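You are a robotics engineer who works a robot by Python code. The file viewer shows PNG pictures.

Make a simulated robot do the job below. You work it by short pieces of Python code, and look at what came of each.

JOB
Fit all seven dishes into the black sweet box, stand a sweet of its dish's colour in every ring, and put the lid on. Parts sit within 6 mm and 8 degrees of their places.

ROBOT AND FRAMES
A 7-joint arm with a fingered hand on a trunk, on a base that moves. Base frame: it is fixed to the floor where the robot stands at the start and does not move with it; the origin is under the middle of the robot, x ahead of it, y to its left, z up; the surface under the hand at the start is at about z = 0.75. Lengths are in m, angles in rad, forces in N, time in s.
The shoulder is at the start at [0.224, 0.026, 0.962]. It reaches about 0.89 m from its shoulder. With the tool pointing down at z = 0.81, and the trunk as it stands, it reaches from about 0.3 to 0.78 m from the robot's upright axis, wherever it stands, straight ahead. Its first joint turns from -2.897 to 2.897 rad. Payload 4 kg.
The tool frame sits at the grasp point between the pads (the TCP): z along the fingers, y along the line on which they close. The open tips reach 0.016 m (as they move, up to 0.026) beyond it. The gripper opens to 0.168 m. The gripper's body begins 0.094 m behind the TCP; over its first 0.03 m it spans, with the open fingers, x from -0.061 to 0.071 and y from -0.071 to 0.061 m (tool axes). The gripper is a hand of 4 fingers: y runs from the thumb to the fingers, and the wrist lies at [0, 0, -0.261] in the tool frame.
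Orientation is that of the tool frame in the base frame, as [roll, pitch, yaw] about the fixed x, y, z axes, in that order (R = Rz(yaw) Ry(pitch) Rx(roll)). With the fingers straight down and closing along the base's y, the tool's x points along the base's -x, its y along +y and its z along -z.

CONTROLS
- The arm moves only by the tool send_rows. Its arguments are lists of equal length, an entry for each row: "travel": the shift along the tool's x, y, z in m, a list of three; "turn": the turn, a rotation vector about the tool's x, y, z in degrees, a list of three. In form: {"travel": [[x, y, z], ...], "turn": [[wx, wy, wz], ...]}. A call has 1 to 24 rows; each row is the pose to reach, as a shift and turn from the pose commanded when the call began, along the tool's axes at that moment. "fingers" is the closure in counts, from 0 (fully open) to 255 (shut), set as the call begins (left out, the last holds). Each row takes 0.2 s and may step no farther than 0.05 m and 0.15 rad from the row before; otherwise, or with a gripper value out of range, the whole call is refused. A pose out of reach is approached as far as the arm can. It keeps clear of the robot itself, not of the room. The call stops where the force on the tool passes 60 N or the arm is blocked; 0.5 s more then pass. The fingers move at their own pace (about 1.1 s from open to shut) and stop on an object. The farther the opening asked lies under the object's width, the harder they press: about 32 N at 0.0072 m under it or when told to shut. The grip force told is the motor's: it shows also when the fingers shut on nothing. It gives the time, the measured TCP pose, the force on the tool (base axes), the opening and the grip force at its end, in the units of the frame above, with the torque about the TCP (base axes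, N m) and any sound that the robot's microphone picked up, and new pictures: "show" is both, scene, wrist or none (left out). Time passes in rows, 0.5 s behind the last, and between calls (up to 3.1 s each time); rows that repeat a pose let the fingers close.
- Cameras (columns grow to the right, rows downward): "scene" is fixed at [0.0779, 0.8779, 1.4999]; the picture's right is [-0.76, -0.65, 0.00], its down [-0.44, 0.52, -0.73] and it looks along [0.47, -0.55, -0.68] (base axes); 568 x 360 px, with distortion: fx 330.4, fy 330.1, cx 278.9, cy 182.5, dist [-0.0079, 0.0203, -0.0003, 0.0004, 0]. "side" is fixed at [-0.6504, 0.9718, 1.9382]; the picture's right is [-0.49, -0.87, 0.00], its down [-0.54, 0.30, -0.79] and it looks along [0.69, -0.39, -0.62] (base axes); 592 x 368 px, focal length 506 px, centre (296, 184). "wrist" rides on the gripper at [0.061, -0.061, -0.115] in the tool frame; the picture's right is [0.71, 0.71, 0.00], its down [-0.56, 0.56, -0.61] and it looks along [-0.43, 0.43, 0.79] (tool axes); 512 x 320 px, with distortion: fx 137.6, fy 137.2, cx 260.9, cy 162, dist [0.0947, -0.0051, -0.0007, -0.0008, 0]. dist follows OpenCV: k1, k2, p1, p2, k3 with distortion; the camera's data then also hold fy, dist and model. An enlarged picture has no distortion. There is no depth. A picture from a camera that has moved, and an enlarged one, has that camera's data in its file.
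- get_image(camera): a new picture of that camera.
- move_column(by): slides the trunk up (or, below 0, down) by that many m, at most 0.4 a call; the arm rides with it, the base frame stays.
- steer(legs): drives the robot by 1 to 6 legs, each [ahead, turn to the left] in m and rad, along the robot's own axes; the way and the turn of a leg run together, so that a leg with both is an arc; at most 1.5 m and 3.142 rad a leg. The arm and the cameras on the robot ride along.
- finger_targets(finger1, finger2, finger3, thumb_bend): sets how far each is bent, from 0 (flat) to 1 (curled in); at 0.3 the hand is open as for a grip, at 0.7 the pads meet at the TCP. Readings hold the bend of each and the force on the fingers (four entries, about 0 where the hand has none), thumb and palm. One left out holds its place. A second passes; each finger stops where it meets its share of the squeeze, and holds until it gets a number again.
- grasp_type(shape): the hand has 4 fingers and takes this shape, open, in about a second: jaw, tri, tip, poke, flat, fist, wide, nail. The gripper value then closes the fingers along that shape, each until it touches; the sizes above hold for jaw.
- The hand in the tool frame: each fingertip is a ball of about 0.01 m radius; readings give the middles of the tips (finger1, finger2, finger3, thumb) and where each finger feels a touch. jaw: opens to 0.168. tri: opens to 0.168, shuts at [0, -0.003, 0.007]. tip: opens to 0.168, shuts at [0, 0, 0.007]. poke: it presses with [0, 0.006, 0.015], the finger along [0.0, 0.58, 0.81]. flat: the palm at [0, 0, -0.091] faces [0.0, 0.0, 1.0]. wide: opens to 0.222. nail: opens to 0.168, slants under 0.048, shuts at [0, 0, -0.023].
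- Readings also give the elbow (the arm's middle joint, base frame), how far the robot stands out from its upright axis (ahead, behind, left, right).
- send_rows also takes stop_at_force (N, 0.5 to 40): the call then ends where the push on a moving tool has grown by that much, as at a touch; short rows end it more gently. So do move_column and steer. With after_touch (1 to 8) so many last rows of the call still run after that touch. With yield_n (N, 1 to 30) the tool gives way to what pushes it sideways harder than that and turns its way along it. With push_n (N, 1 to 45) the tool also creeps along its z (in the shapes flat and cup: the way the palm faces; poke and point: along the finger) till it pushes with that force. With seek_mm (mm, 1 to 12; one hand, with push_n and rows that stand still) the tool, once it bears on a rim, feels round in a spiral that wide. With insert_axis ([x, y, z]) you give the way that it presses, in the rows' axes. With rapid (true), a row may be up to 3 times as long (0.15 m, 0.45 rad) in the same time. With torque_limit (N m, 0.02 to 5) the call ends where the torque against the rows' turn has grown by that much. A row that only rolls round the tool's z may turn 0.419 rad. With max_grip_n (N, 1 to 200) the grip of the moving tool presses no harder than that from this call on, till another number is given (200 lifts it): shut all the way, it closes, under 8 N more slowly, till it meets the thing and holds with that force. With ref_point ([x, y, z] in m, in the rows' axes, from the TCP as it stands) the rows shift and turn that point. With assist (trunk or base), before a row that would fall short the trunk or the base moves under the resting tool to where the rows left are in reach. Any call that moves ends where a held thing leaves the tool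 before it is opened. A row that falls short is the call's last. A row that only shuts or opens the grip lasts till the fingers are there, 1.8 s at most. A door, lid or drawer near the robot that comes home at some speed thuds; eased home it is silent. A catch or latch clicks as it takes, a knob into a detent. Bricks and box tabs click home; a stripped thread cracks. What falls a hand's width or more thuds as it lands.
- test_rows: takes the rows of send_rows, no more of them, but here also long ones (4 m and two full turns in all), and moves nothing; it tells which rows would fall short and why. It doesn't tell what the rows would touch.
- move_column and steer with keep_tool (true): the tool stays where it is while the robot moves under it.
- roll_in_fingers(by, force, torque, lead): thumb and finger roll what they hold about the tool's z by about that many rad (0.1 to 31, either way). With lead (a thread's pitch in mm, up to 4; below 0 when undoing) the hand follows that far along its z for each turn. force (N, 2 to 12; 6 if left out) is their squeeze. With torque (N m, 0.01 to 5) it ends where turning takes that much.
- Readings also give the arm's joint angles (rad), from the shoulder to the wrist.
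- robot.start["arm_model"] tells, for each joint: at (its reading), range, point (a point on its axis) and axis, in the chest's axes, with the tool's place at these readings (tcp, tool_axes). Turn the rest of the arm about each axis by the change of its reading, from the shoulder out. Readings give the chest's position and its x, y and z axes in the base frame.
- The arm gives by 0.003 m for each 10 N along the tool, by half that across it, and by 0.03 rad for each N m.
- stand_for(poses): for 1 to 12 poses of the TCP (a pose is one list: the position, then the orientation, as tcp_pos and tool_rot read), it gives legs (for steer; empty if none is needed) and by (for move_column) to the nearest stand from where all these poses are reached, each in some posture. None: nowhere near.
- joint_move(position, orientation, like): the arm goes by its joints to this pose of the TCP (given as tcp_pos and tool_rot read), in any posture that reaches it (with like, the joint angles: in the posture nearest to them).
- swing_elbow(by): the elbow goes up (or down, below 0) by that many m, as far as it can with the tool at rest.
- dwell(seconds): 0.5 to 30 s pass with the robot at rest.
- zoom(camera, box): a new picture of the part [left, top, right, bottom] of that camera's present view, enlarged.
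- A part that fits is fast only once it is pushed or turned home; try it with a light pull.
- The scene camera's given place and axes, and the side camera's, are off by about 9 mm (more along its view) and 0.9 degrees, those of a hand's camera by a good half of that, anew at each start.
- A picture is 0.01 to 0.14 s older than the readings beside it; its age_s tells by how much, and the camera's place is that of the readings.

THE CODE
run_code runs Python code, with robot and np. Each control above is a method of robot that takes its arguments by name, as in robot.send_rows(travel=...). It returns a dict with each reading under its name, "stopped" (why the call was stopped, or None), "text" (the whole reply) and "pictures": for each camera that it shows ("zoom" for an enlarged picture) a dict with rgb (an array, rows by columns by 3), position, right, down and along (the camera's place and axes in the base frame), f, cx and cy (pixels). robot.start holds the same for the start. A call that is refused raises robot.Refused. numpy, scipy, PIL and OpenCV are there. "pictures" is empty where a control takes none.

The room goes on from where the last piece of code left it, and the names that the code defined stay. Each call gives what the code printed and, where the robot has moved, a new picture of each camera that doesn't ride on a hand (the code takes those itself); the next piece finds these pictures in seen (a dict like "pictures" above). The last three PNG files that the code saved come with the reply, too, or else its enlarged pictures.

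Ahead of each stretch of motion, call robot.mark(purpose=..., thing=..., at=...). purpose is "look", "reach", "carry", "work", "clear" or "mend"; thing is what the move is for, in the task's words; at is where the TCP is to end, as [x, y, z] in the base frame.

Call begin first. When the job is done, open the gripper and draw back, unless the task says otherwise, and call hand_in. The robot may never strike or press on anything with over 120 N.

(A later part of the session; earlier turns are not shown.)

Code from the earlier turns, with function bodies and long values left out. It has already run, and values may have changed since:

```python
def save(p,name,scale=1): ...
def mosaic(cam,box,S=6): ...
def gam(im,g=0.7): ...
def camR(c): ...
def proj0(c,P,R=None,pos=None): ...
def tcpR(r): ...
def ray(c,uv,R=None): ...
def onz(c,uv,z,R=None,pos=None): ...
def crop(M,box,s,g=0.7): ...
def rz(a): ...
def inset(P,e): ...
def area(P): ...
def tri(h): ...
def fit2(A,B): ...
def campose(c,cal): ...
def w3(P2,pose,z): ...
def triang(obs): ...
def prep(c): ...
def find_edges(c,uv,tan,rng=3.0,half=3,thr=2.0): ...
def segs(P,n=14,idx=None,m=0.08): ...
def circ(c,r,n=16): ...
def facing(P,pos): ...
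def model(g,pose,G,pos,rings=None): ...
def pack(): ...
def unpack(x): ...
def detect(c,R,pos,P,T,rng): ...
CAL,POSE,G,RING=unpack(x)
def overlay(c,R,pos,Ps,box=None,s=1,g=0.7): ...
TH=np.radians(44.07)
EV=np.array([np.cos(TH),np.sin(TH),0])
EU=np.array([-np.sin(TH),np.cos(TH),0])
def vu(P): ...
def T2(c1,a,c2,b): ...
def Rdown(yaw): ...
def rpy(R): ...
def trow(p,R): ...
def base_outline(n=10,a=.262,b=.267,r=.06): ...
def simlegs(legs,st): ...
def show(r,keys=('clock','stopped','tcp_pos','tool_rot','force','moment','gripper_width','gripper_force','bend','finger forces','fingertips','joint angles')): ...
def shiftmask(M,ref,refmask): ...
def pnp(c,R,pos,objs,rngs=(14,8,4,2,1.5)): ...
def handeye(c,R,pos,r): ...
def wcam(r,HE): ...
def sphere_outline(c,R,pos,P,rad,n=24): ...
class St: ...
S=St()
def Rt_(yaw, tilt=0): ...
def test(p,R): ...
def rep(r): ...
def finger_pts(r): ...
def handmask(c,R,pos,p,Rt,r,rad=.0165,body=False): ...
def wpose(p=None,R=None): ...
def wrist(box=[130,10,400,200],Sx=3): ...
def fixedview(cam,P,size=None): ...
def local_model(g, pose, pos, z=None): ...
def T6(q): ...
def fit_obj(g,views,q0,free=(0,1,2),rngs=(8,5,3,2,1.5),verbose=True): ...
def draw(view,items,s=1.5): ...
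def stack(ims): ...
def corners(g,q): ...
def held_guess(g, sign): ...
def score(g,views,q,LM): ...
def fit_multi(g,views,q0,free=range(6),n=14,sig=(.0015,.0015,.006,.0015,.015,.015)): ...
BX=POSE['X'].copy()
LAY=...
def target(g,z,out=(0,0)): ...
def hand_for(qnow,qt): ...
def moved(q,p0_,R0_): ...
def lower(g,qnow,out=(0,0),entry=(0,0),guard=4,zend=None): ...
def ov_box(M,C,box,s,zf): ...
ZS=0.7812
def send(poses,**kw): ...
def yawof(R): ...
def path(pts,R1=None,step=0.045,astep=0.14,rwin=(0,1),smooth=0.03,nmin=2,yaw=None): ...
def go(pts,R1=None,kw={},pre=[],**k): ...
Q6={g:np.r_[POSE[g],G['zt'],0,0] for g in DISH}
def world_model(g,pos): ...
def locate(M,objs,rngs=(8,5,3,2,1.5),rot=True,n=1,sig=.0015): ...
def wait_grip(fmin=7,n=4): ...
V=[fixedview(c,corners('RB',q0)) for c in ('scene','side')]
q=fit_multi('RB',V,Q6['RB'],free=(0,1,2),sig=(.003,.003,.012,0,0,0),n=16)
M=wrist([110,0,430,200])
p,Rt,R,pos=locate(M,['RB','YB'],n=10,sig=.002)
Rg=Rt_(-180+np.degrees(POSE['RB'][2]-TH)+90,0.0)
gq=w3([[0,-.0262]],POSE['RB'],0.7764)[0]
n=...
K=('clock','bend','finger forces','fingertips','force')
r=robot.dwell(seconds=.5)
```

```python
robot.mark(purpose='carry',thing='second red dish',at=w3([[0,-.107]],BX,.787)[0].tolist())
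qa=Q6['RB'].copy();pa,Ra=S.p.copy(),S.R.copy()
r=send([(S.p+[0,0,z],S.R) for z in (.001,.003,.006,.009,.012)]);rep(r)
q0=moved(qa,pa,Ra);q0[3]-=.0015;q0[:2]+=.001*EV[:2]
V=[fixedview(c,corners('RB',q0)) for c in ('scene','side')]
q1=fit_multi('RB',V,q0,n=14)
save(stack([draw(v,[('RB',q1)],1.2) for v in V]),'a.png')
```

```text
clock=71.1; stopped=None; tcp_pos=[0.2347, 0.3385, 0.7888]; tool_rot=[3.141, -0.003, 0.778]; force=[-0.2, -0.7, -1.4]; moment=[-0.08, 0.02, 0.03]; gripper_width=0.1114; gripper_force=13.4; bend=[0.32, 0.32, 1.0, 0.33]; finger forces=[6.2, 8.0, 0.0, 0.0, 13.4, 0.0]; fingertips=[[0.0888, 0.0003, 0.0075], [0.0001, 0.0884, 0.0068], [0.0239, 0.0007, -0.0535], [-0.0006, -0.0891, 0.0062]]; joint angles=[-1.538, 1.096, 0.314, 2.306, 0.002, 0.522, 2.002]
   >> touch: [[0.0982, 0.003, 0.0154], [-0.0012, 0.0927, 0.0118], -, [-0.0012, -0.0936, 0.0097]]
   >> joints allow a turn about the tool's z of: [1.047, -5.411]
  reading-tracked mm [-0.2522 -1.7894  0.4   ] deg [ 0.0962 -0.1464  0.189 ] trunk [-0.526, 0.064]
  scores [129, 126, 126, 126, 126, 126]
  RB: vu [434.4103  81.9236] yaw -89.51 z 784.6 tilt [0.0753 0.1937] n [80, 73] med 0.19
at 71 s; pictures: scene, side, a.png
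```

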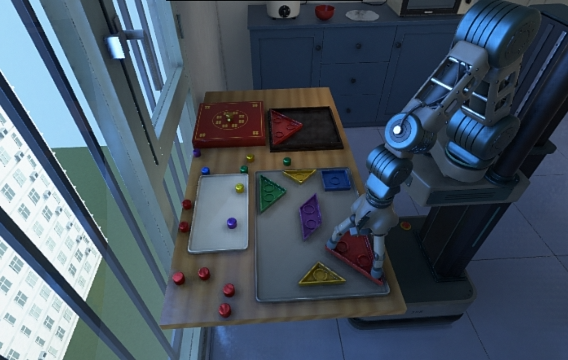

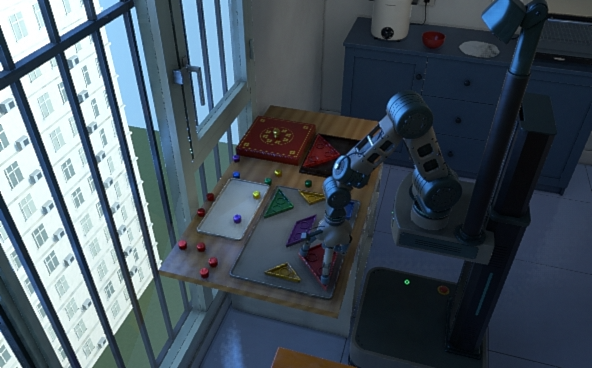

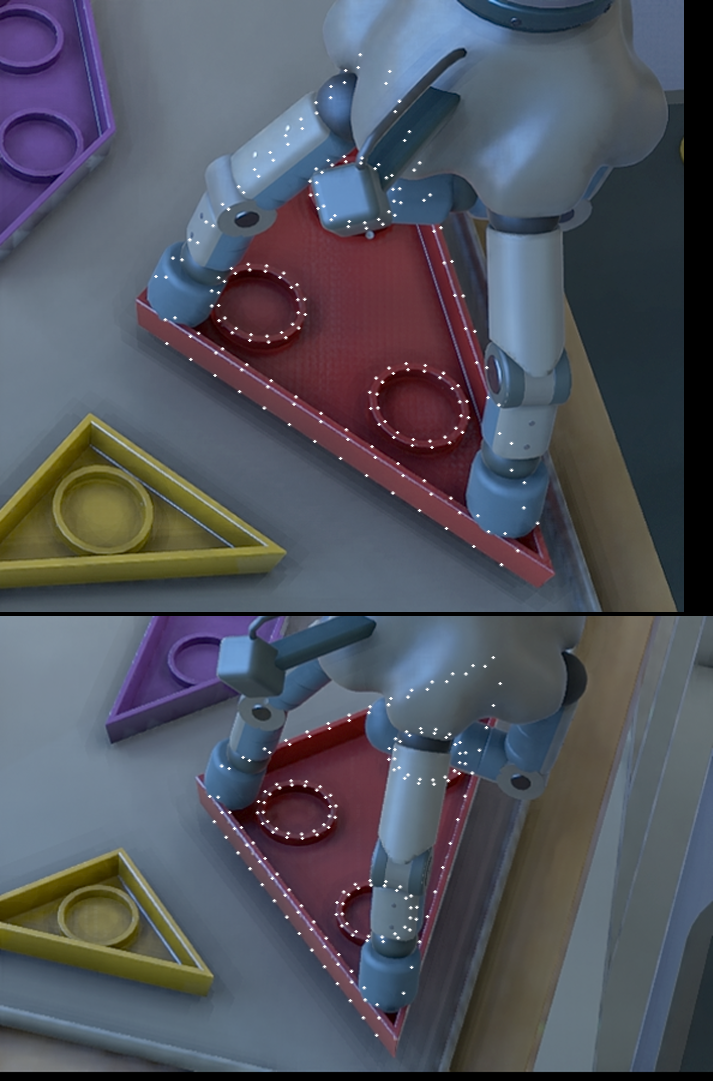

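```python
def boxviews(z=.79): return [fixedview(c,corners('X',np.r_[BX,z,0,0])) for c in ('scene','side')]
def inbox(q): return np.r_[(q[:2]-BX[:2])@rz(BX[2])[:2,:2],q[2]-BX[2]]
def err(g,q):
    b=inbox(q);c,a=LAY[g];print(f'  {g} off nominal: v,u mm',(b[:2]-c)*1000,'yaw %.2f'%((np.degrees(b[2])-a+180)%360-180),'z %.1f'%(q[3]*1000))
qt=target('RB',.8035,(0,-.0005));ph,Rh=hand_for(q1,qt);print(ph,test(ph,Rh))
robot.mark(purpose='carry',thing='second red dish',at=(ph-[0,0,.8035-ZS]).tolist())
pa,Ra=S.p.copy(),S.R.copy()
mid=(S.p+ph)/2+.03*EV;mid[2]=.835
r=go([np.r_[S.p[:2],.833],mid,np.r_[ph[:2],.833],ph],Rh,smooth=.035,rwin=(.08,.92),step=.04);rep(r)
q0=moved(q1,pa,Ra);V=boxviews()
q1=fit_multi('RB',V,q0,n=12);err('RB',q1)
Q6['RA']=fit_multi('RA',V,Q6['RA'],free=(0,1,2),n=3);err('RA',Q6['RA'])
save(stack([draw(v,[('RB',q1)],1.4) for v in V]),'a.png')
```

```text
[ 0.7774 -0.0767  0.8072] every row is in reach
clock=75.7; stopped=None; tcp_pos=[0.7769, -0.0777, 0.8064]; tool_rot=[3.136, -0.008, 2.337]; force=[0.4, 0.3, -1.7]; moment=[-0.02, -0.04, -0.01]; gripper_width=0.1124; gripper_force=13.7; bend=[0.32, 0.32, 1.0, 0.33]; finger forces=[4.9, 8.3, 0.1, 0.0, 13.9, 0.0]; fingertips=[[0.0897, -0.0002, 0.0064], [-0.0003, 0.0903, 0.0075], [0.0239, 0.0007, -0.0535], [-0.0006, -0.0891, 0.0062]]; joint angles=[-0.241, 1.367, 0.826, 1.351, -0.012, 0.969, -1.114]
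   >> touch: [[0.0981, 0.0045, 0.0148], [-0.0002, 0.0933, 0.0113], -, [-0.0006, -0.0953, 0.0104]]
   >> joints allow a turn about the tool's z of: [4.014, -1.92]
  reading-tracked mm [-0.5349 -0.9617 -0.7854] deg [0.3603 0.0079 0.0141] trunk [-0.526, 0.064]
  scores [220, 220, 220, 220, 220, 220]
  RB: vu [ 506.6659 -565.2989] yaw -0.21 z 801.9 tilt [0.6338 0.0561] n [141, 143] med 0.29
  RB off nominal: v,u mm [2.0483 1.1372] yaw -0.20 z 801.9
  scores [313, 313, 313]
  RA: vu [ 586.3908 -484.3109] yaw 90.05 z 780.7 tilt [0. 0.] n [187, 186] med 0.21
  RA off nominal: v,u mm [1.7567 2.1414] yaw 0.06 z 780.7
at 76 s; pictures: scene, side, a.png
```

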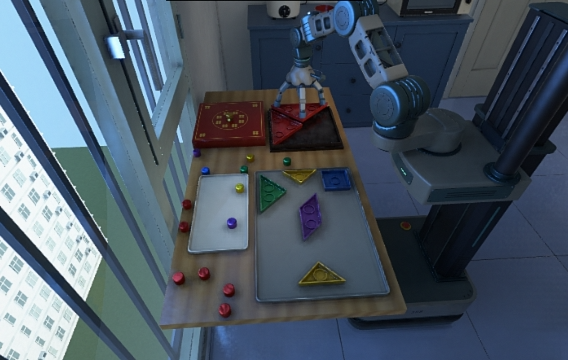

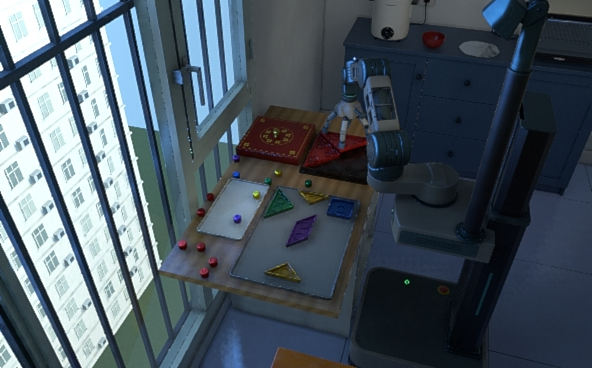

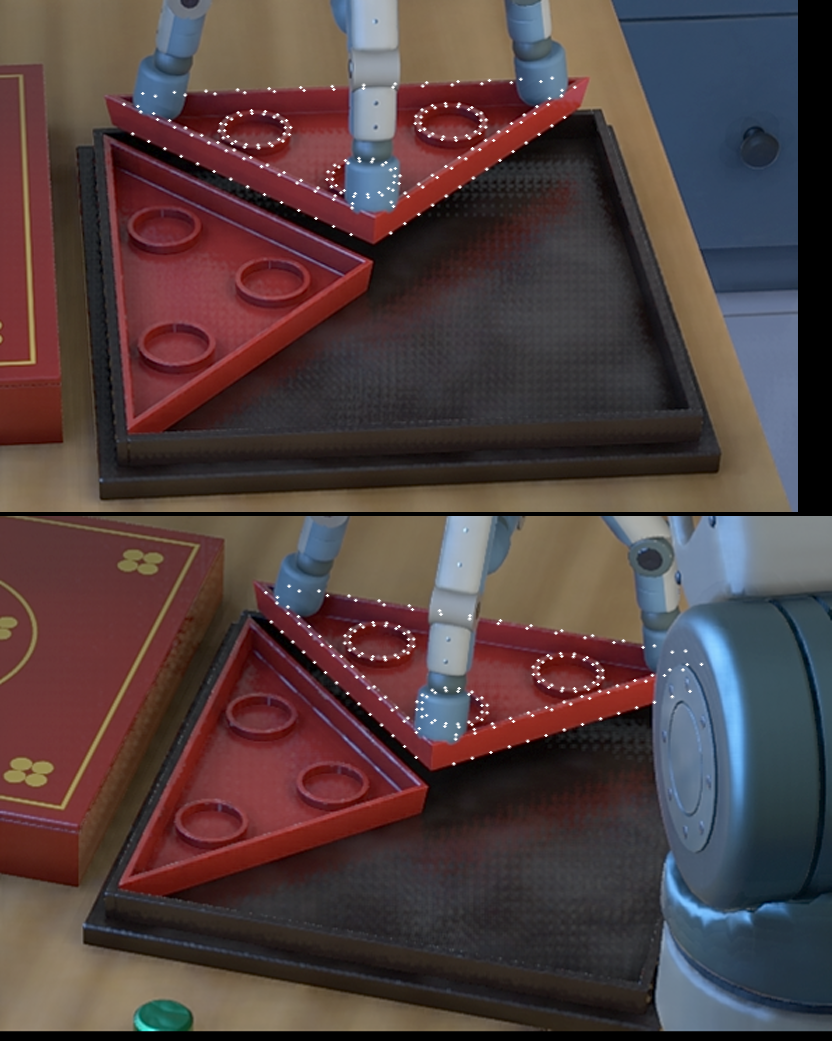

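```python
ZS=0.7812
pa,Ra=S.p.copy(),S.R.copy()
r=lower('RB',q1,(.0010,-.0010),(.0005,0),guard=5);rep(r)
q0=moved(q1,pa,Ra);V=boxviews(.785)
q1=fit_multi('RB',V,q0,n=8);err('RB',q1)
save(draw(V[0],[('RB',q1)],1.4),'a.png')
```

```text
clock=77.5; stopped=None; tcp_pos=[0.7771, -0.0779, 0.7843]; tool_rot=[3.137, 0.005, 2.338]; force=[-1.1, -0.2, 0.0]; moment=[-0.02, -0.02, 0.04]; gripper_width=0.1124; gripper_force=14.3; bend=[0.32, 0.32, 1.0, 0.33]; finger forces=[5.1, 8.6, 0.0, 0.0, 14.4, 0.1]; fingertips=[[0.0897, -0.0002, 0.0064], [-0.0003, 0.0903, 0.0075], [0.0239, 0.0007, -0.0535], [-0.0006, -0.0891, 0.0062]]; joint angles=[-0.241, 1.367, 0.866, 1.358, -0.003, 0.913, -1.119]
   >> touch: [[0.098, 0.0039, 0.0143], [0.0001, 0.0941, 0.0106], -, [-0.001, -0.0934, 0.0105]]
   >> joints allow a turn about the tool's z of: [4.014, -1.92]
  reading-tracked mm [-1.102   0.9928 -2.5265] deg [ 0.2     0.0145 -0.1267] trunk [-0.533, 0.057]
  scores [218, 218, 218, 218, 217, 181]
  RB: vu [ 505.7308 -567.4087] yaw -0.20 z 780.9 tilt [0.113  0.0067] n [141, 139] med 0.24
  RB off nominal: v,u mm [ 1.1136 -0.9728] yaw -0.19 z 780.9
at 78 s; pictures: scene, side, a.png
```

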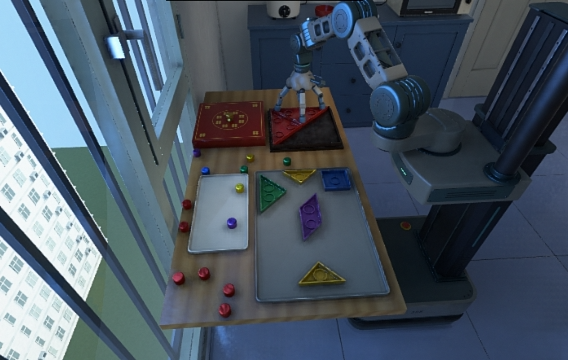

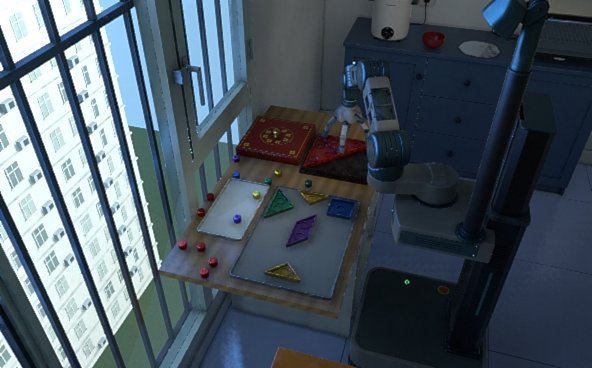

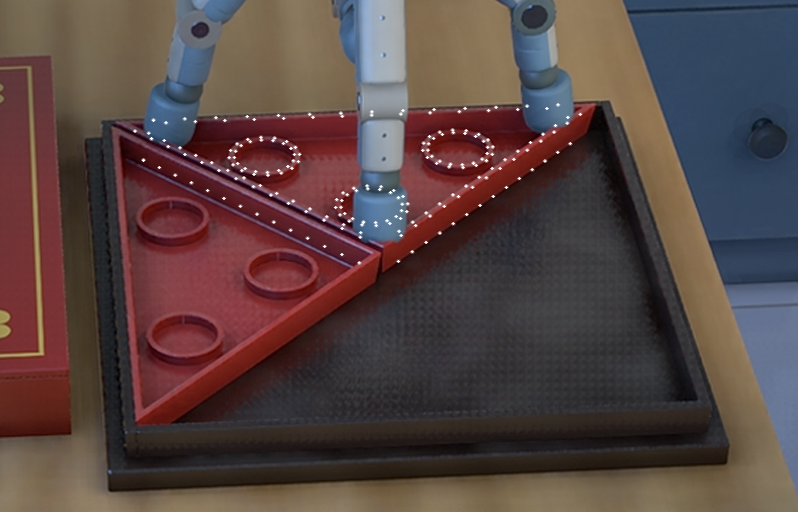

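```python
robot.mark(purpose='clear',thing='second red dish',at=(S.p+[0,0,.04]).tolist())
r=send([(S.p+[0,0,.0003],S.R)],max_grip_n=200);show(r,K)
r=robot.finger_targets(finger1=0.345,finger2=0.365,thumb_bend=0.362);show(r,K);S.r=r
V=boxviews(.785)
q1=fit_multi('RB',V,q1,n=4,free=(0,1,2,3));err('RB',q1)
save(draw(V[0],[('RB',q1)],1),'a.png')
```

```text
clock=78.2; bend=[0.32, 0.31, 1.0, 0.31]; finger forces=[7.2, 10.2, 0.0, 0.0, 2.8, 0.1]; fingertips=[[0.0885, 0.0002, 0.0097], [-0.0003, 0.0905, 0.0078], [0.0239, 0.0007, -0.0535], [0.0, -0.0874, 0.0093]]; force=[-1.3, 0.1, 1.7]
   >> touch: [[0.0983, -0.0035, 0.0153], [-0.002, 0.0948, 0.0106], -, [-0.0053, -0.0887, 0.0111]]
   >> joints allow a turn about the tool's z of: [4.014, -1.92]
clock=79.5; bend=[0.35, 0.31, 1.0, 0.34]; finger forces=[0.4, 1.5, 0.0, 0.0, 1.6, 0.0]; fingertips=[[0.0835, 0.0001, 0.0086], [0.0002, 0.0914, 0.0033], [0.0239, 0.0007, -0.0535], [-0.0001, -0.0857, 0.0059]]; force=[-1.6, 0.0, 0.1]
   >> mean force: [-0.88, 1.24, -0.83]
   >> touch: [[0.0785, 0.0014, 0.0144], [0.0028, 0.098, 0.0103], -, [-0.0079, -0.0854, 0.0079]]
  scores [216, 215, 215, 215]
  RB: vu [ 506.2875 -567.55  ] yaw 0.31 z 780.7 tilt [0.113  0.0067] n [141, 135] med 0.25
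  RB off nominal: v,u mm [ 1.6703 -1.114 ] yaw 0.32 z 780.7
at 79 s; pictures: scene, side, a.png
```

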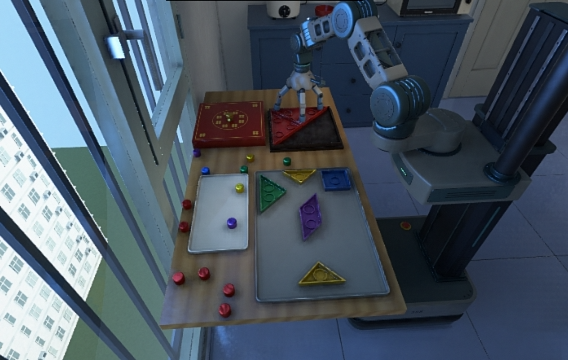

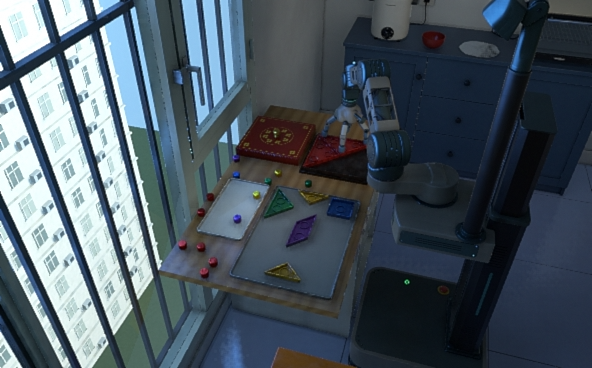

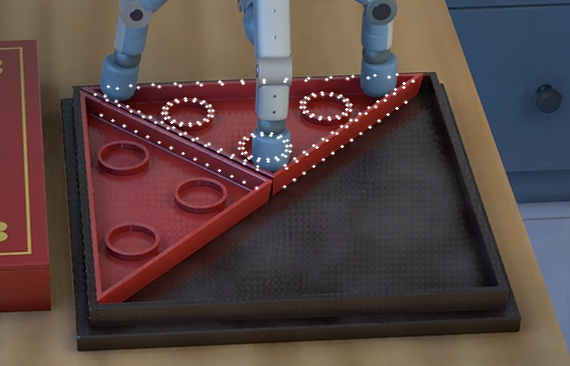

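```python
Q6['RB']=q1.copy()
def bend(rad): return 0.3+(0.0935-rad)/0.209
def resync(r,dp=None):
    # after a stop the commanded pose is the measured one
    S.p=np.array(r['tcp_pos'])+(np.array([-.0004,.0012,0]) if dp is None else dp);S.R=tcpR(r)
def liftout(dx,h=.03):
    off=np.array(S.p)-S.r['tcp_pos'];R_=S.R.copy();a=S.p+dx
    r=send([(a+[0,0,.0005],S.R),(a+[0,0,.001],S.R),(a+[0,0,.003],S.R),(a+[0,0,.010],S.R),(a+[0,0,.021],S.R),(a+[0,0,h],S.R)]);show(r,('stopped','finger forces','fingertips','force'))
    if r['stopped']:
        S.p=np.array(r['tcp_pos'])+off
        r=send(path([a+[0,0,h]],step=.015));show(r,('stopped','finger forces','force'))
    return r
r=liftout(.001*EU)
g='YB';gp=w3([[0,-.0056]],POSE[g],0.778)[0];Rg=Rt_(-90+np.degrees(POSE[g][2]-TH)+180)
robot.mark(purpose='reach',thing='yellow dish',at=gp.tolist())
r=robot.finger_targets(finger1=0,finger2=bend(.0238),thumb_bend=bend(.0238))
r=go([S.p+[0,0,.02]+.02*EU,gp+[0,0,.06]-.03*EU,gp+[0,0,.027]],Rg,smooth=.03);rep(r)
M=wrist([110,0,430,200]);p,Rt,R,pos=locate(M,['YB','P'],n=8)
V=boxviews(.785)
for k in ('RA','RB'): Q6[k]=fit_multi(k,V,Q6[k],free=(0,1,2),n=2);err(k,Q6[k])
z=robot.zoom(camera='side',box=[235,220,334,282])['pictures']['zoom']
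save(stack([draw((M,R,pos),[('YB',Q6['YB'])],1),gam(z['rgb'])]),'a.png')
```

```text
stopped=stopped in row 4: the held thing left the tool; the commanded pose is now the measured one; finger forces=[0.0, 0.0, 0.0, 0.0, 0.1, 0.1]; fingertips=[[0.0851, -0.0003, 0.0072], [-0.0001, 0.0941, -0.0002], [0.0239, 0.0007, -0.0535], [0.0002, -0.0891, 0.0051]]; force=[-0.9, 1.0, 0.3]
   >> joints allow a turn about the tool's z of: [4.014, -1.92]
   >> stopped in row 4: the held thing left the tool; the commanded pose is now the measured one
stopped=None; finger forces=[0.0, 0.0, 0.1, 0.0, 0.0, 0.0]; force=[0.0, -0.7, 0.3]
   >> joints allow a turn about the tool's z of: [4.014, -1.92]
clock=87.4; stopped=None; tcp_pos=[0.2709, 0.4893, 0.8062]; tool_rot=[3.136, 0.0, 2.338]; force=[-0.9, 0.3, -0.8]; moment=[-0.04, 0.01, 0.0]; gripper_width=0.1155; gripper_force=0.1; bend=[0.0, 0.63, 1.0, 0.63]; finger forces=[0.0, 0.0, 0.0, 0.1, 0.0, 0.0]; fingertips=[[0.1262, -0.0002, -0.0146], [0.0001, 0.0248, 0.0072], [0.0239, 0.0007, -0.0535], [0.0002, -0.0233, 0.007]]; joint angles=[-1.403, 0.887, 0.654, 1.656, 0.002, 0.827, 0.517]
   >> joints allow a turn about the tool's z of: [2.443, -3.665]
  reading-tracked mm [ 1.8274 -1.8011  1.2   ] deg [ 0.2227 -0.2304 -0.1378] trunk [-0.533, 0.057]
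  vision-tracked vu mm [ 0.0055 -0.5136  1.0629] deg [-0.008  -0.0141 -0.1925] score [60, 60, 60, 60, 60, 60, 38, 32] of 67
  scores [237, 237]
  RA: vu [ 585.1089 -484.7702] yaw 89.67 z 780.7 tilt [0. 0.] n [193, 146] med 0.26
  RA off nominal: v,u mm [0.4749 1.6818] yaw -0.32 z 780.7
  scores [98, 92]
  RB: vu [ 502.1968 -566.2095] yaw 1.88 z 780.7 tilt [0.113  0.0067] n [185, 101] med 0.47
  RB off nominal: v,u mm [-2.4206  0.2257] yaw 1.90 z 780.7
at 87 s; pictures: scene, side, a.png
```

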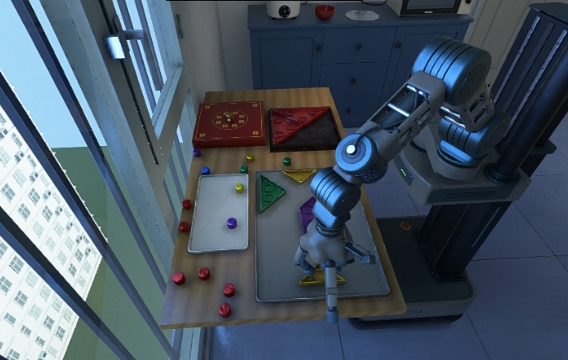

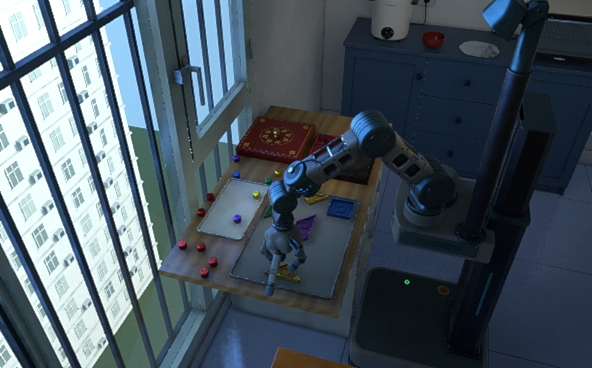

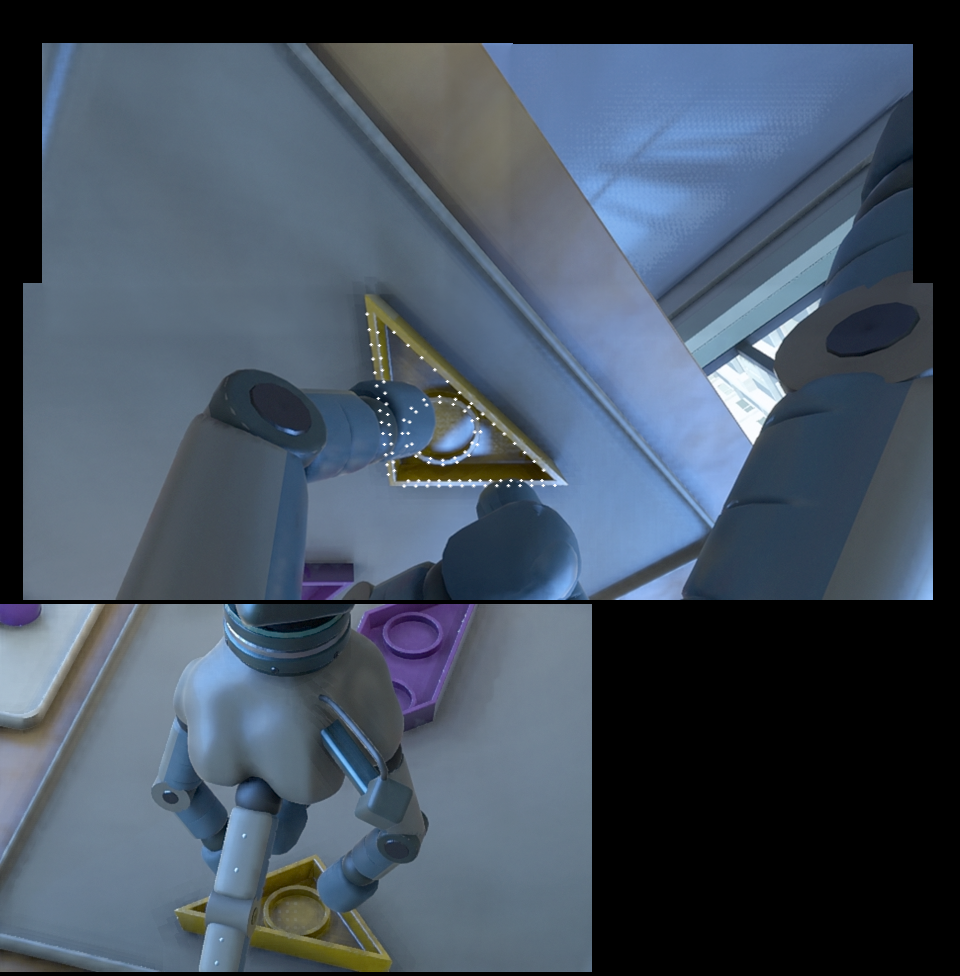

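```python
Q6['X'][:3]=fit_multi('X',V,Q6['X'],free=(0,1,2),n=6)[:3];print(vu(BX[:2])*1000,np.degrees(BX[2]-TH))
for k in ('RA','RB'):
    q=fit_multi(k,V[:1],target(k,.7807),free=range(6),n=24,sig=(.002,.002,.01,.001,.015,.015));err(k,q);Q6[k]=q
save(stack([draw(V[0],[(k,Q6[k]) for k in ('RA','RB')],2.2),crop(V[1][0],(0,0,*V[1][0]['rgb'].shape[1::-1]),2)]),'a.png')
```

```text
scores [255, 255, 255, 255, 255, 255]
  X: vu [ 503.528  -486.3079] yaw -0.29 z 778.6 tilt [0. 0.] n [224, 178] med 0.25
[ 504.6336 -486.4357] -0.011631835892864997
  scores [166, 166, 166, 166, 165, 165]
  RA: vu [ 585.1354 -484.7511] yaw 89.69 z 780.8 tilt [-0.133  -0.1013] n [193] med 0.18
  RA off nominal: v,u mm [0.5015 1.7009] yaw -0.30 z 780.8
  scores [131, 124, 124, 124, 124, 123]
  RB: vu [ 504.575  -541.3187] yaw -0.68 z 797.4 tilt [-0.2587  0.0869] n [195] med 0.24
  RB off nominal: v,u mm [-0.0475 25.117 ] yaw -0.67 z 797.4
at 87 s; pictures: a.png
```

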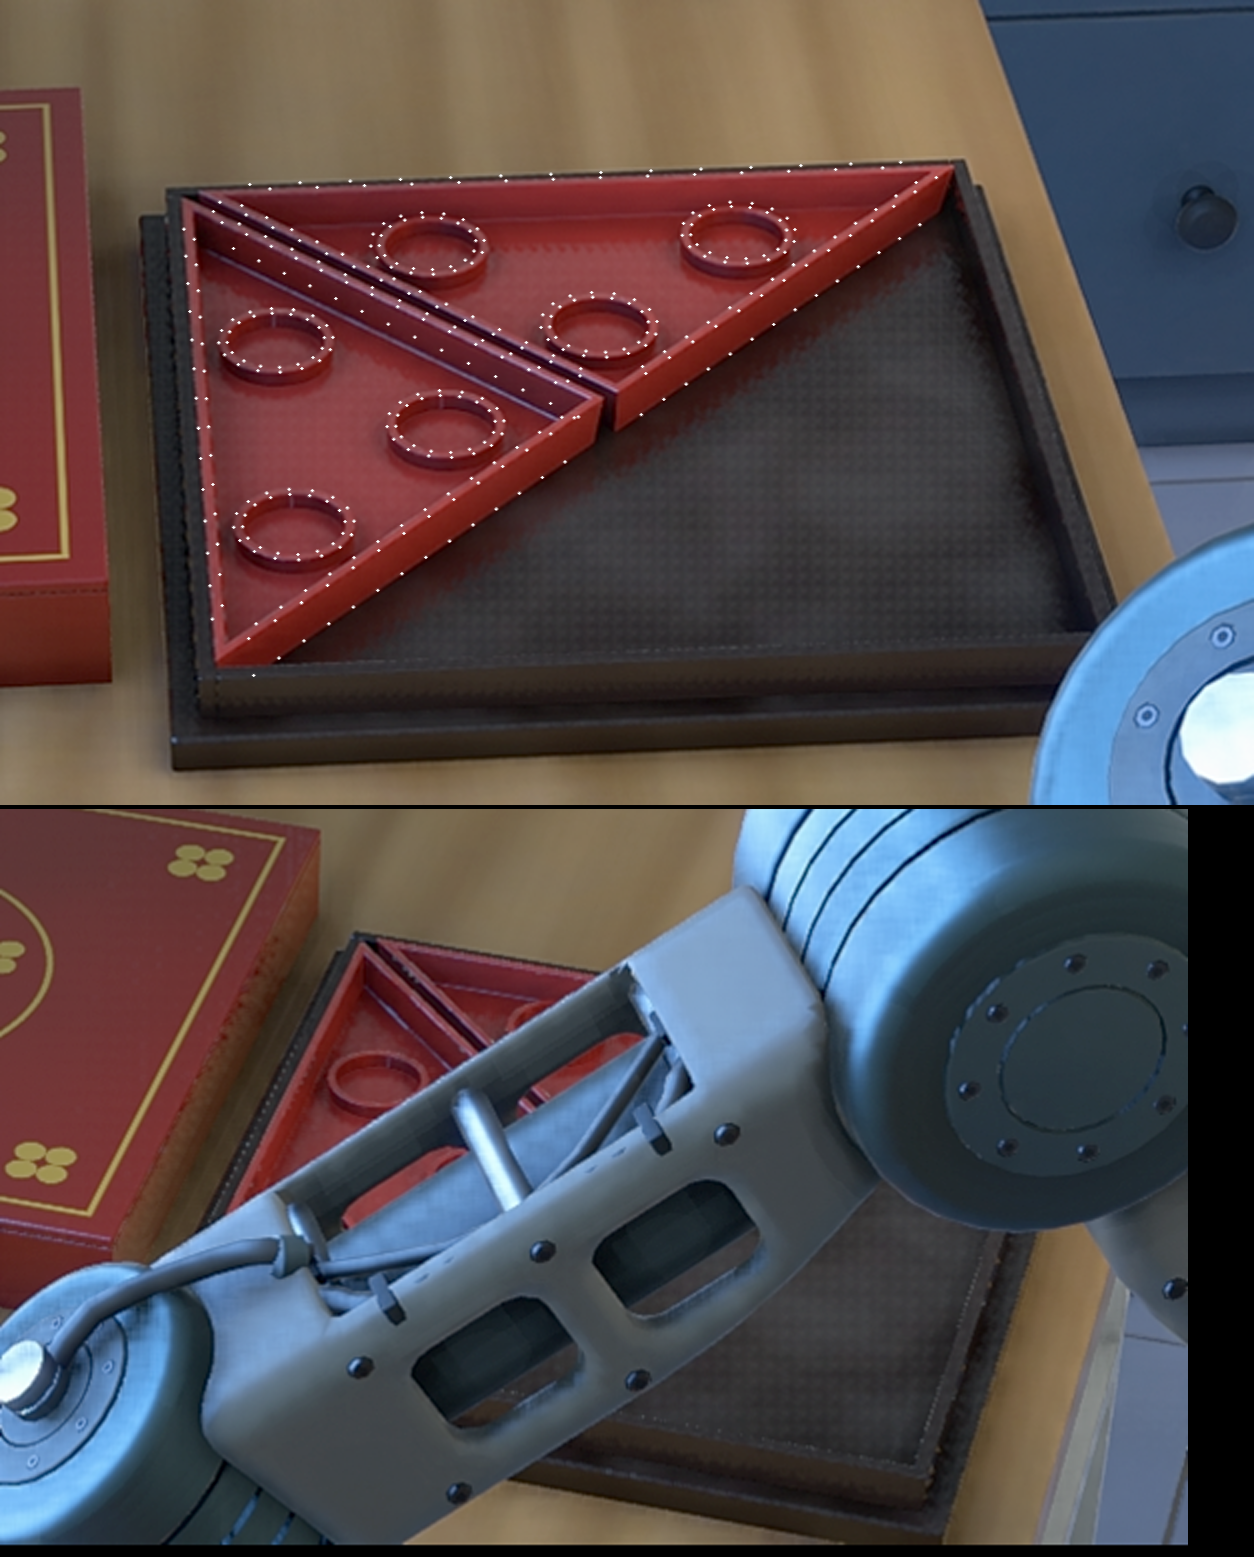

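```python
BX=Q6['X'][:3].copy();POSE['X']=BX.copy()
for k in ('RA','RB'):
    q=fit_multi(k,V[:1],target(k,.7807),free=(0,1,2),n=30,sig=(.003,.003,.012,0,0,0));err(k,q);Q6[k]=q
save(draw(V[0],[(k,Q6[k]) for k in ('RA','RB')],2.2),'a.png')
```

```text
scores [165, 164, 164, 164, 164, 164]
  RA: vu [ 585.1139 -484.8316] yaw 89.69 z 780.7 tilt [0. 0.] n [193] med 0.21
  RA off nominal: v,u mm [1.5772 1.8951] yaw -0.01 z 780.7
  scores [168, 168, 167, 167, 167, 167]
  RB: vu [ 500.7328 -566.1996] yaw -0.57 z 780.7 tilt [0. 0.] n [202] med 0.20
  RB off nominal: v,u mm [-2.385  0.095] yaw -0.27 z 780.7
at 87 s; pictures: a.png
```

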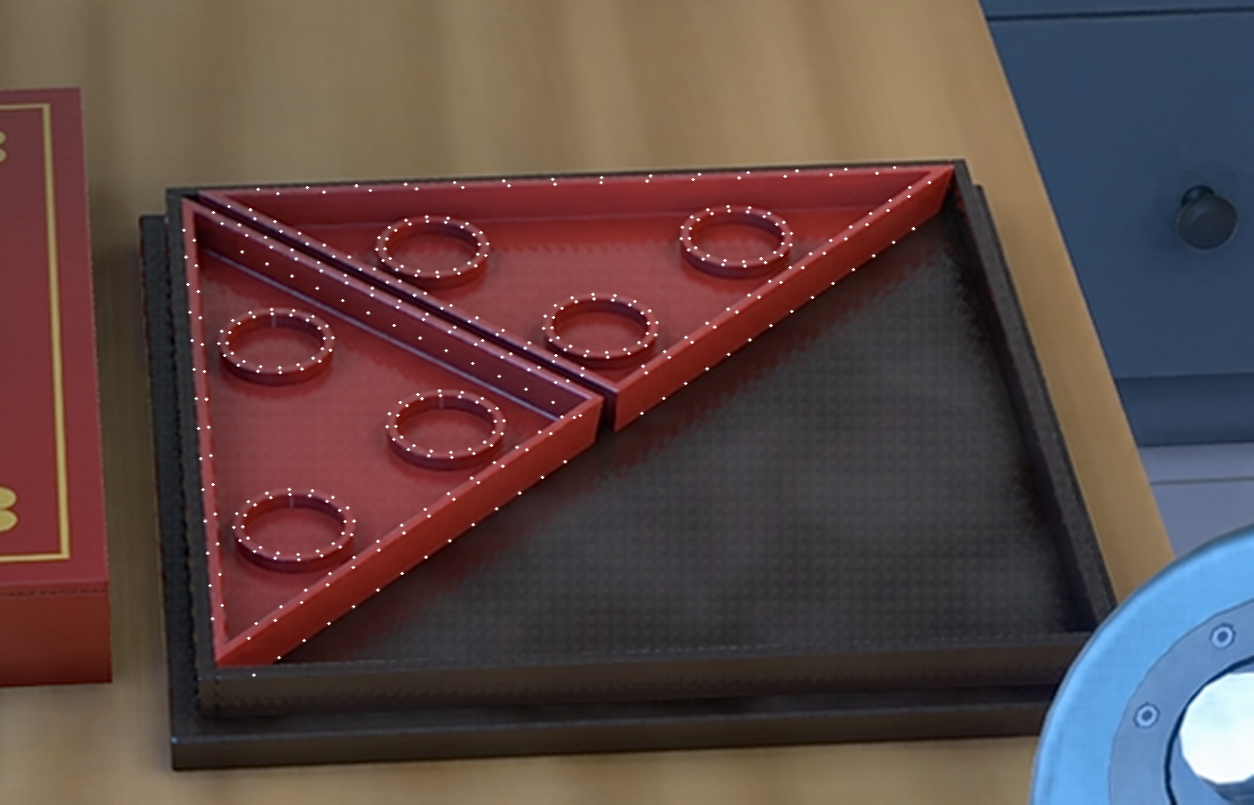

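```python
S.p=p.copy();S.R=Rt
robot.mark(purpose='reach',thing='yellow dish',at=gp.tolist())
gp=w3([[0,-.0058]],POSE['YB'],0.7776)[0]
r=send([(np.r_[gp[:2],z],Rg) for z in (.801,.794,.787,.782,.779,.7776)]);rep(r)
```

```text
clock=89.0; stopped=None; tcp_pos=[0.2698, 0.4896, 0.779]; tool_rot=[3.136, -0.002, 2.338]; force=[-0.4, 0.5, -0.8]; moment=[-0.03, -0.02, -0.03]; gripper_width=0.1155; gripper_force=0.1; bend=[0.0, 0.63, 1.0, 0.63]; finger forces=[0.0, 0.0, 0.0, 0.0, 0.1, 0.1]; fingertips=[[0.1262, -0.0002, -0.0146], [0.0001, 0.0248, 0.0072], [0.0239, 0.0007, -0.0535], [0.0002, -0.0233, 0.007]]; joint angles=[-1.398, 0.88, 0.716, 1.665, 0.002, 0.756, 0.522]
   >> joints allow a turn about the tool's z of: [2.443, -3.665]
  reading-tracked mm [ 0.8666 -1.6448  1.4   ] deg [ 0.3051 -0.1508 -0.1381] trunk [-0.533, 0.057]
at 89 s; pictures: scene, side
```

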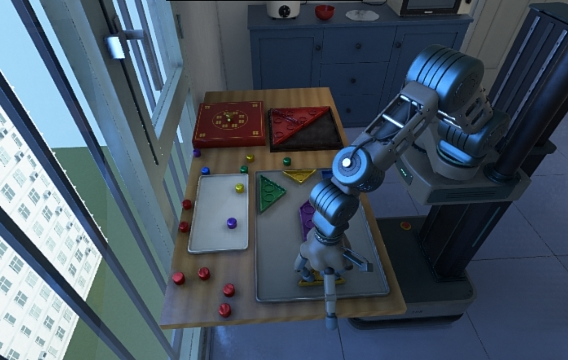

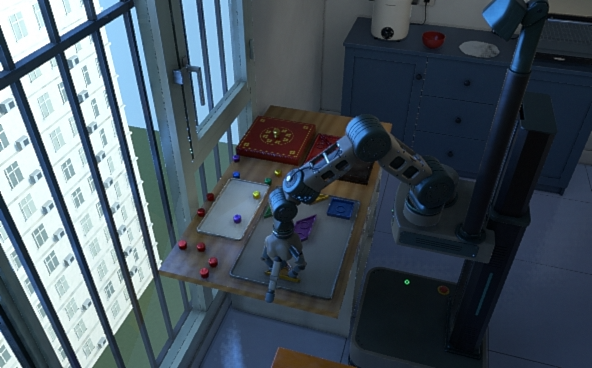

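```python
gq=w3([[0,-.0066]],POSE['YB'],0.7767)[0]
r=send([(gq,Rg)]);show(r,K)
r=robot.finger_targets(finger2=bend(.0365),thumb_bend=bend(.029));show(r,K)
r=robot.dwell(seconds=.6);show(r,K);S.r=r
```

```text
clock=89.4; bend=[0.0, 0.63, 1.0, 0.63]; finger forces=[0.1, 0.0, 0.0, 0.0, 0.1, 0.0]; fingertips=[[0.1262, -0.0002, -0.0146], [0.0001, 0.0248, 0.0072], [0.0239, 0.0007, -0.0535], [0.0002, -0.0233, 0.007]]; force=[0.5, 0.2, 0.5]
   >> joints allow a turn about the tool's z of: [2.443, -3.665]
clock=90.6; bend=[0.0, 0.6, 1.0, 0.6]; finger forces=[0.1, 15.7, 0.1, 0.1, 14.2, 0.0]; fingertips=[[0.1262, -0.0002, -0.0146], [0.0001, 0.0321, 0.004], [0.0239, 0.0007, -0.0535], [0.0001, -0.0307, 0.0059]]; force=[-0.3, 0.9, 2.7]
   >> mean force: [-0.37, 0.06, 0.43]
   >> touch: [-, [-0.0012, 0.0374, 0.0081], -, [-0.0019, -0.0345, 0.0098]]
clock=91.2; bend=[0.0, 0.6, 1.0, 0.6]; finger forces=[0.0, 15.9, 0.0, 0.1, 14.4, 0.1]; fingertips=[[0.1262, -0.0002, -0.0146], [0.0001, 0.0321, 0.004], [0.0239, 0.0007, -0.0535], [0.0001, -0.0307, 0.0059]]; force=[-0.1, -0.4, 1.9]
   >> mean force: [0.69, 0.82, 2.1]
   >> touch: [-, [-0.0004, 0.0368, 0.0095], -, [-0.0014, -0.0345, 0.0095]]
at 91 s; pictures: scene, side
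```

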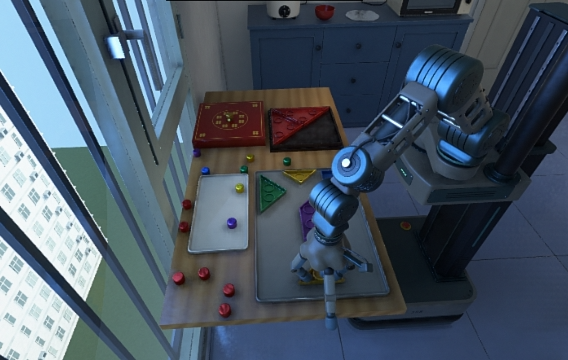

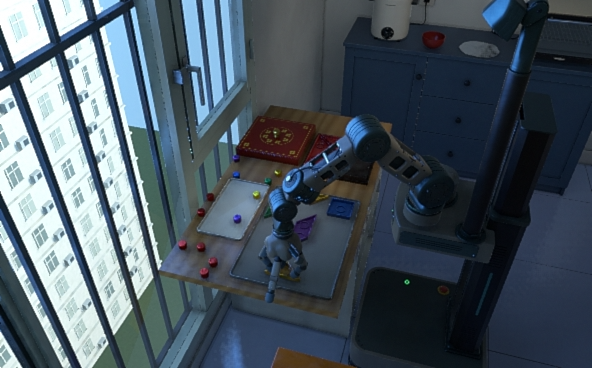

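```python
robot.mark(purpose='carry',thing='yellow dish',at=w3([[.06,.107]],BX,.787)[0].tolist())
qa=Q6['YB'].copy();pa,Ra=S.p.copy(),S.R.copy()
r=send([(S.p+[0,0,z],S.R) for z in (.001,.003,.006,.009,.012)]);rep(r)
q0=moved(qa,pa,Ra);q0[3]-=.001
V=[fixedview(c,corners('YB',q0)) for c in ('scene','side')];M=wrist([170,60,340,190],Sx=4);V.append((M,*wpose()))
q1=fit_multi('YB',V,q0,n=20,sig=(.0015,.0015,.015,.0015,.03,.03))
save(stack([draw(v,[('YB',q1)],1.2) for v in V]),'a.png')
```

```text
clock=92.7; stopped=stopped in row 5: the held thing left the tool; the commanded pose is now the measured one; tcp_pos=[0.2693, 0.4908, 0.7878]; tool_rot=[3.135, -0.001, 2.337]; force=[0.0, -0.7, 0.2]; moment=[0.02, -0.04, 0.02]; gripper_width=0.1168; gripper_force=0.1; bend=[0.0, 0.56, 1.0, 0.6]; finger forces=[0.1, 0.1, 0.0, 0.0, 0.0, 0.1]; fingertips=[[0.1262, -0.0002, -0.0146], [0.0001, 0.0381, 0.0063], [0.0239, 0.0007, -0.0535], [0.0, -0.0295, 0.0071]]; joint angles=[-1.395, 0.874, 0.695, 1.663, 0.003, 0.775, 0.524]
   >> joints allow a turn about the tool's z of: [2.443, -3.665]
   >> stopped in row 5: the held thing left the tool; the commanded pose is now the measured one
  reading-tracked mm [ 0.9233 -1.0193 -0.9   ] deg [ 0.3036 -0.2319 -0.1953] trunk [-0.531, 0.059]
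  scores [50, 50, 49, 44, 43, 41]
  YB: vu [535.8903 158.8165] yaw -180.86 z 777.7 tilt [-0.1981 -1.1237] n [28, 33, 46] med 0.34
at 93 s; pictures: scene, side, a.png
```

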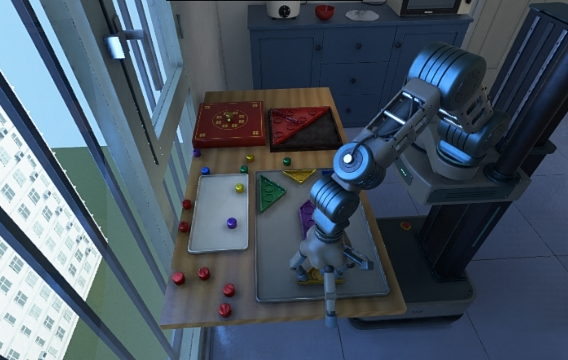

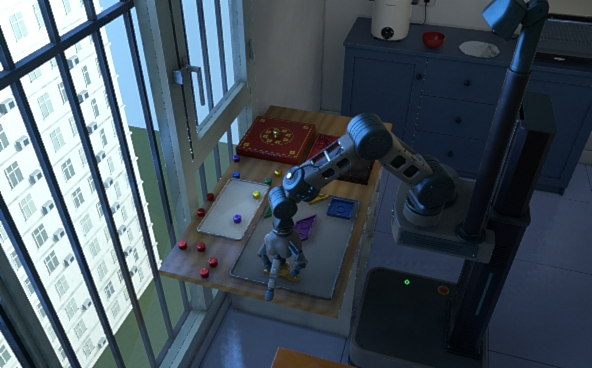

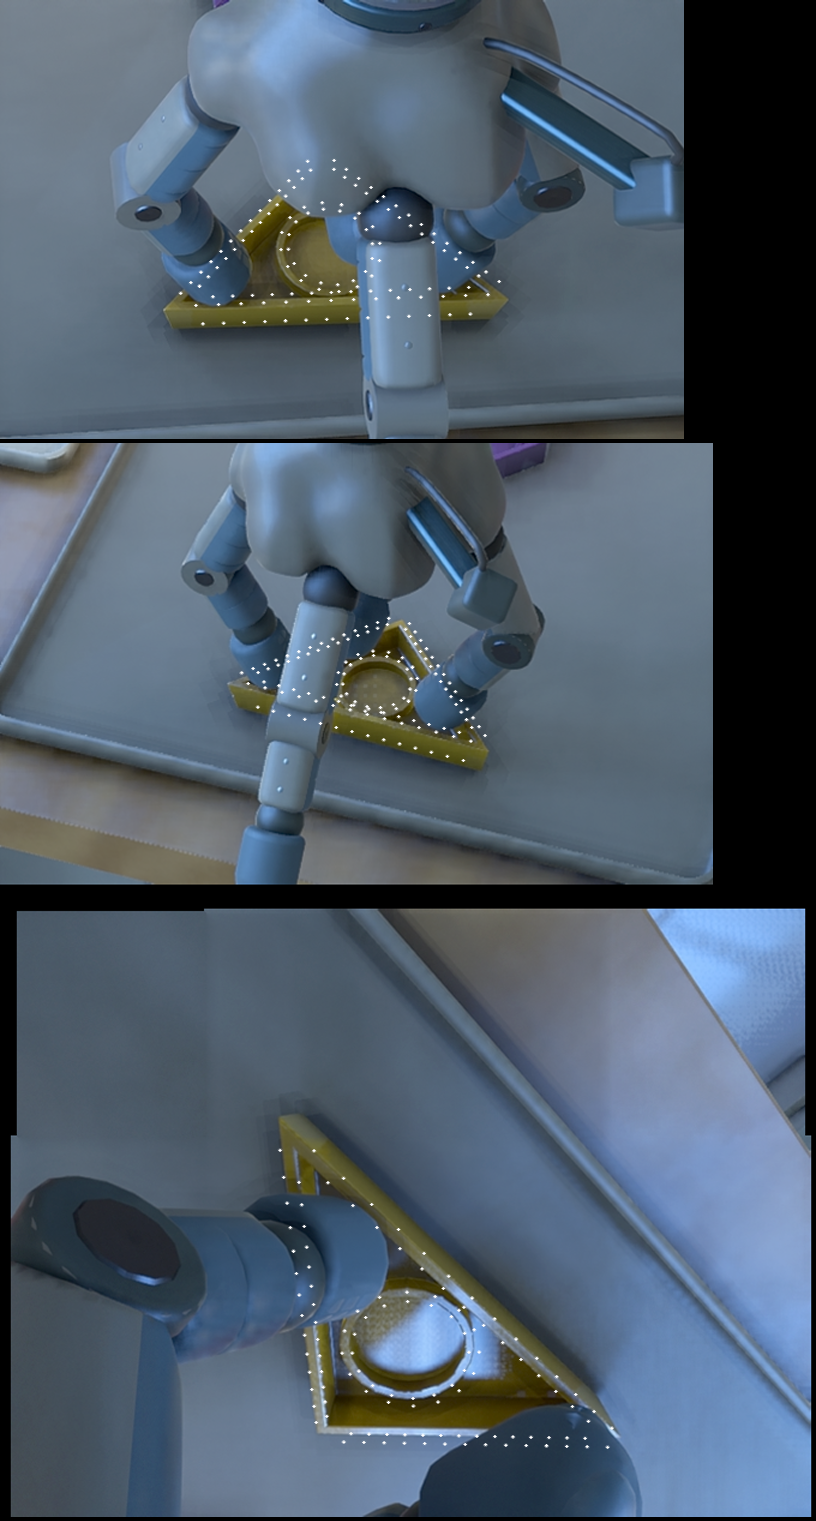

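```python
q=fit_multi('YB',V[:2],Q6['YB'],free=(0,1,2),sig=(.002,.002,.02,0,0,0),n=20);Q6['YB']=q.copy();POSE['YB']=q[:3].copy()
p,Rt,R,pos=locate(M,['YB'],n=10,sig=.0015);print(p,S.p)
save(stack([draw(V[0],[('YB',q)],1.2),draw((M,R,pos),[('YB',q)],1)]),'a.png')
```

```text
scores [63, 63, 63, 63, 44, 31]
  YB: vu [537.1293 157.6361] yaw -181.73 z 772.6 tilt [0. 0.] n [38, 44] med 0.23
  vision-tracked vu mm [ 0.966   0.3549 -0.9546] deg [ 0.0142 -0.0141 -0.3488] score [46, 46, 46, 46, 46, 36, 36, 32, 27, 26] of 60
[0.2688 0.4927 0.7877] [0.2684 0.4918 0.7887]
at 93 s; pictures: a.png
```

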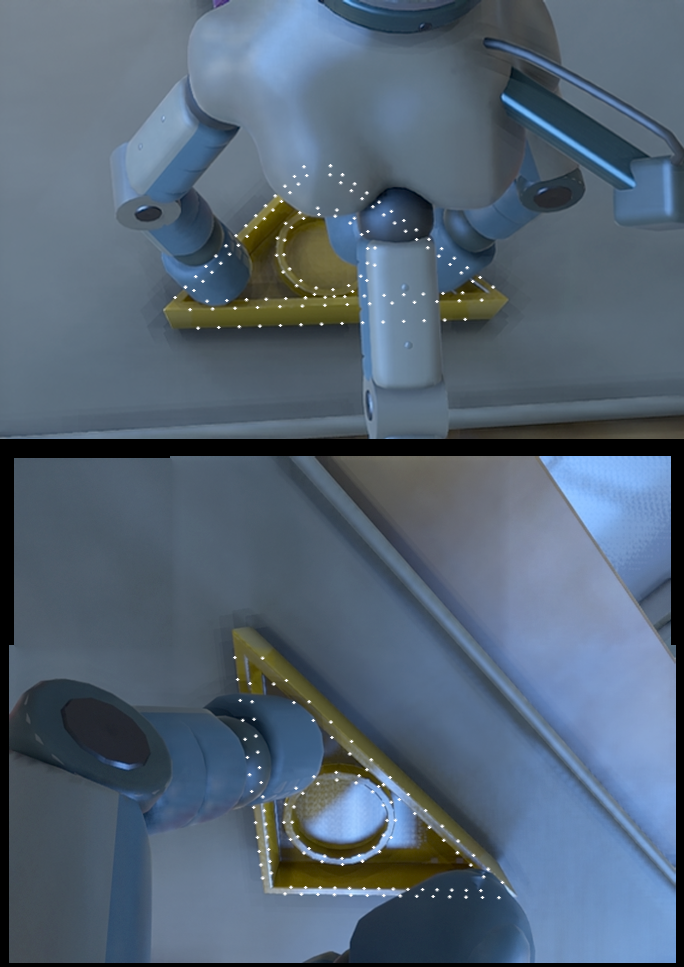

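```python
S.p=p.copy();S.R=Rt
gq=w3([[0,-.0063]],POSE['YB'],0.776)[0];Rg=Rt_(-90+np.degrees(POSE['YB'][2]-TH)+180)
robot.mark(purpose='mend',thing='yellow dish',at=gq.tolist())
r=robot.finger_targets(finger2=bend(.0245),thumb_bend=bend(.0245));show(r,K)
r=send([(np.r_[gq[:2],.787],Rg)]);show(r,K)
r=send([(np.r_[gq[:2],z],Rg) for z in (.783,.780,.778,.777,.776,.775,.774,.773)],stop_at_force=2,max_grip_n=10);rep(r)
```

```text
clock=93.7; bend=[0.0, 0.63, 1.0, 0.63]; finger forces=[0.1, 0.1, 0.0, 0.0, 0.1, 0.0]; fingertips=[[0.1262, -0.0002, -0.0146], [0.0008, 0.0234, 0.0069], [0.0239, 0.0007, -0.0535], [0.0004, -0.0244, 0.0068]]; force=[0.9, 1.1, -0.1]
   >> mean force: [0.3, 0.19, 0.1]
clock=94.2; bend=[0.0, 0.63, 1.0, 0.63]; finger forces=[0.0, 0.0, 0.1, 0.1, 0.0, 0.0]; fingertips=[[0.1262, -0.0002, -0.0146], [0.0008, 0.0234, 0.0069], [0.0239, 0.0007, -0.0535], [0.0004, -0.0244, 0.0068]]; force=[0.7, -0.1, 0.8]
   >> joints allow a turn about the tool's z of: [2.443, -3.665]
clock=96.1; stopped=stopped in row 7: the force on the tool changed by as much as was asked; the commanded pose now lies on the row's line, as far along as the tool got; tcp_pos=[0.2721, 0.4894, 0.7747]; tool_rot=[3.137, -0.003, 2.316]; force=[-0.2, -0.3, 0.1]; moment=[0.0, 0.02, -0.02]; gripper_width=0.1156; gripper_force=0.9; bend=[0.0, 0.63, 1.0, 0.63]; finger forces=[0.0, 0.2, 0.0, 0.0, 0.8, 0.1]; fingertips=[[0.1262, -0.0002, -0.0146], [0.0008, 0.0234, 0.0069], [0.0239, 0.0007, -0.0535], [0.0004, -0.0244, 0.0068]]; joint angles=[-1.389, 0.874, 0.719, 1.669, 0.002, 0.747, 0.539]
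   >> touch: [-, -, -, [-0.0029, -0.0294, 0.0127]]
   >> joints allow a turn about the tool's z of: [2.443, -3.665]
   >> stopped in row 7: the force on the tool changed by as much as was asked; the commanded pose now lies on the row's line, as far along as the tool got
  reading-tracked mm [ 0.0629 -2.1095  1.7   ] deg [ 0.3045 -0.0778  0.3523] trunk [-0.531, 0.059]
at 96 s; pictures: scene, side
```

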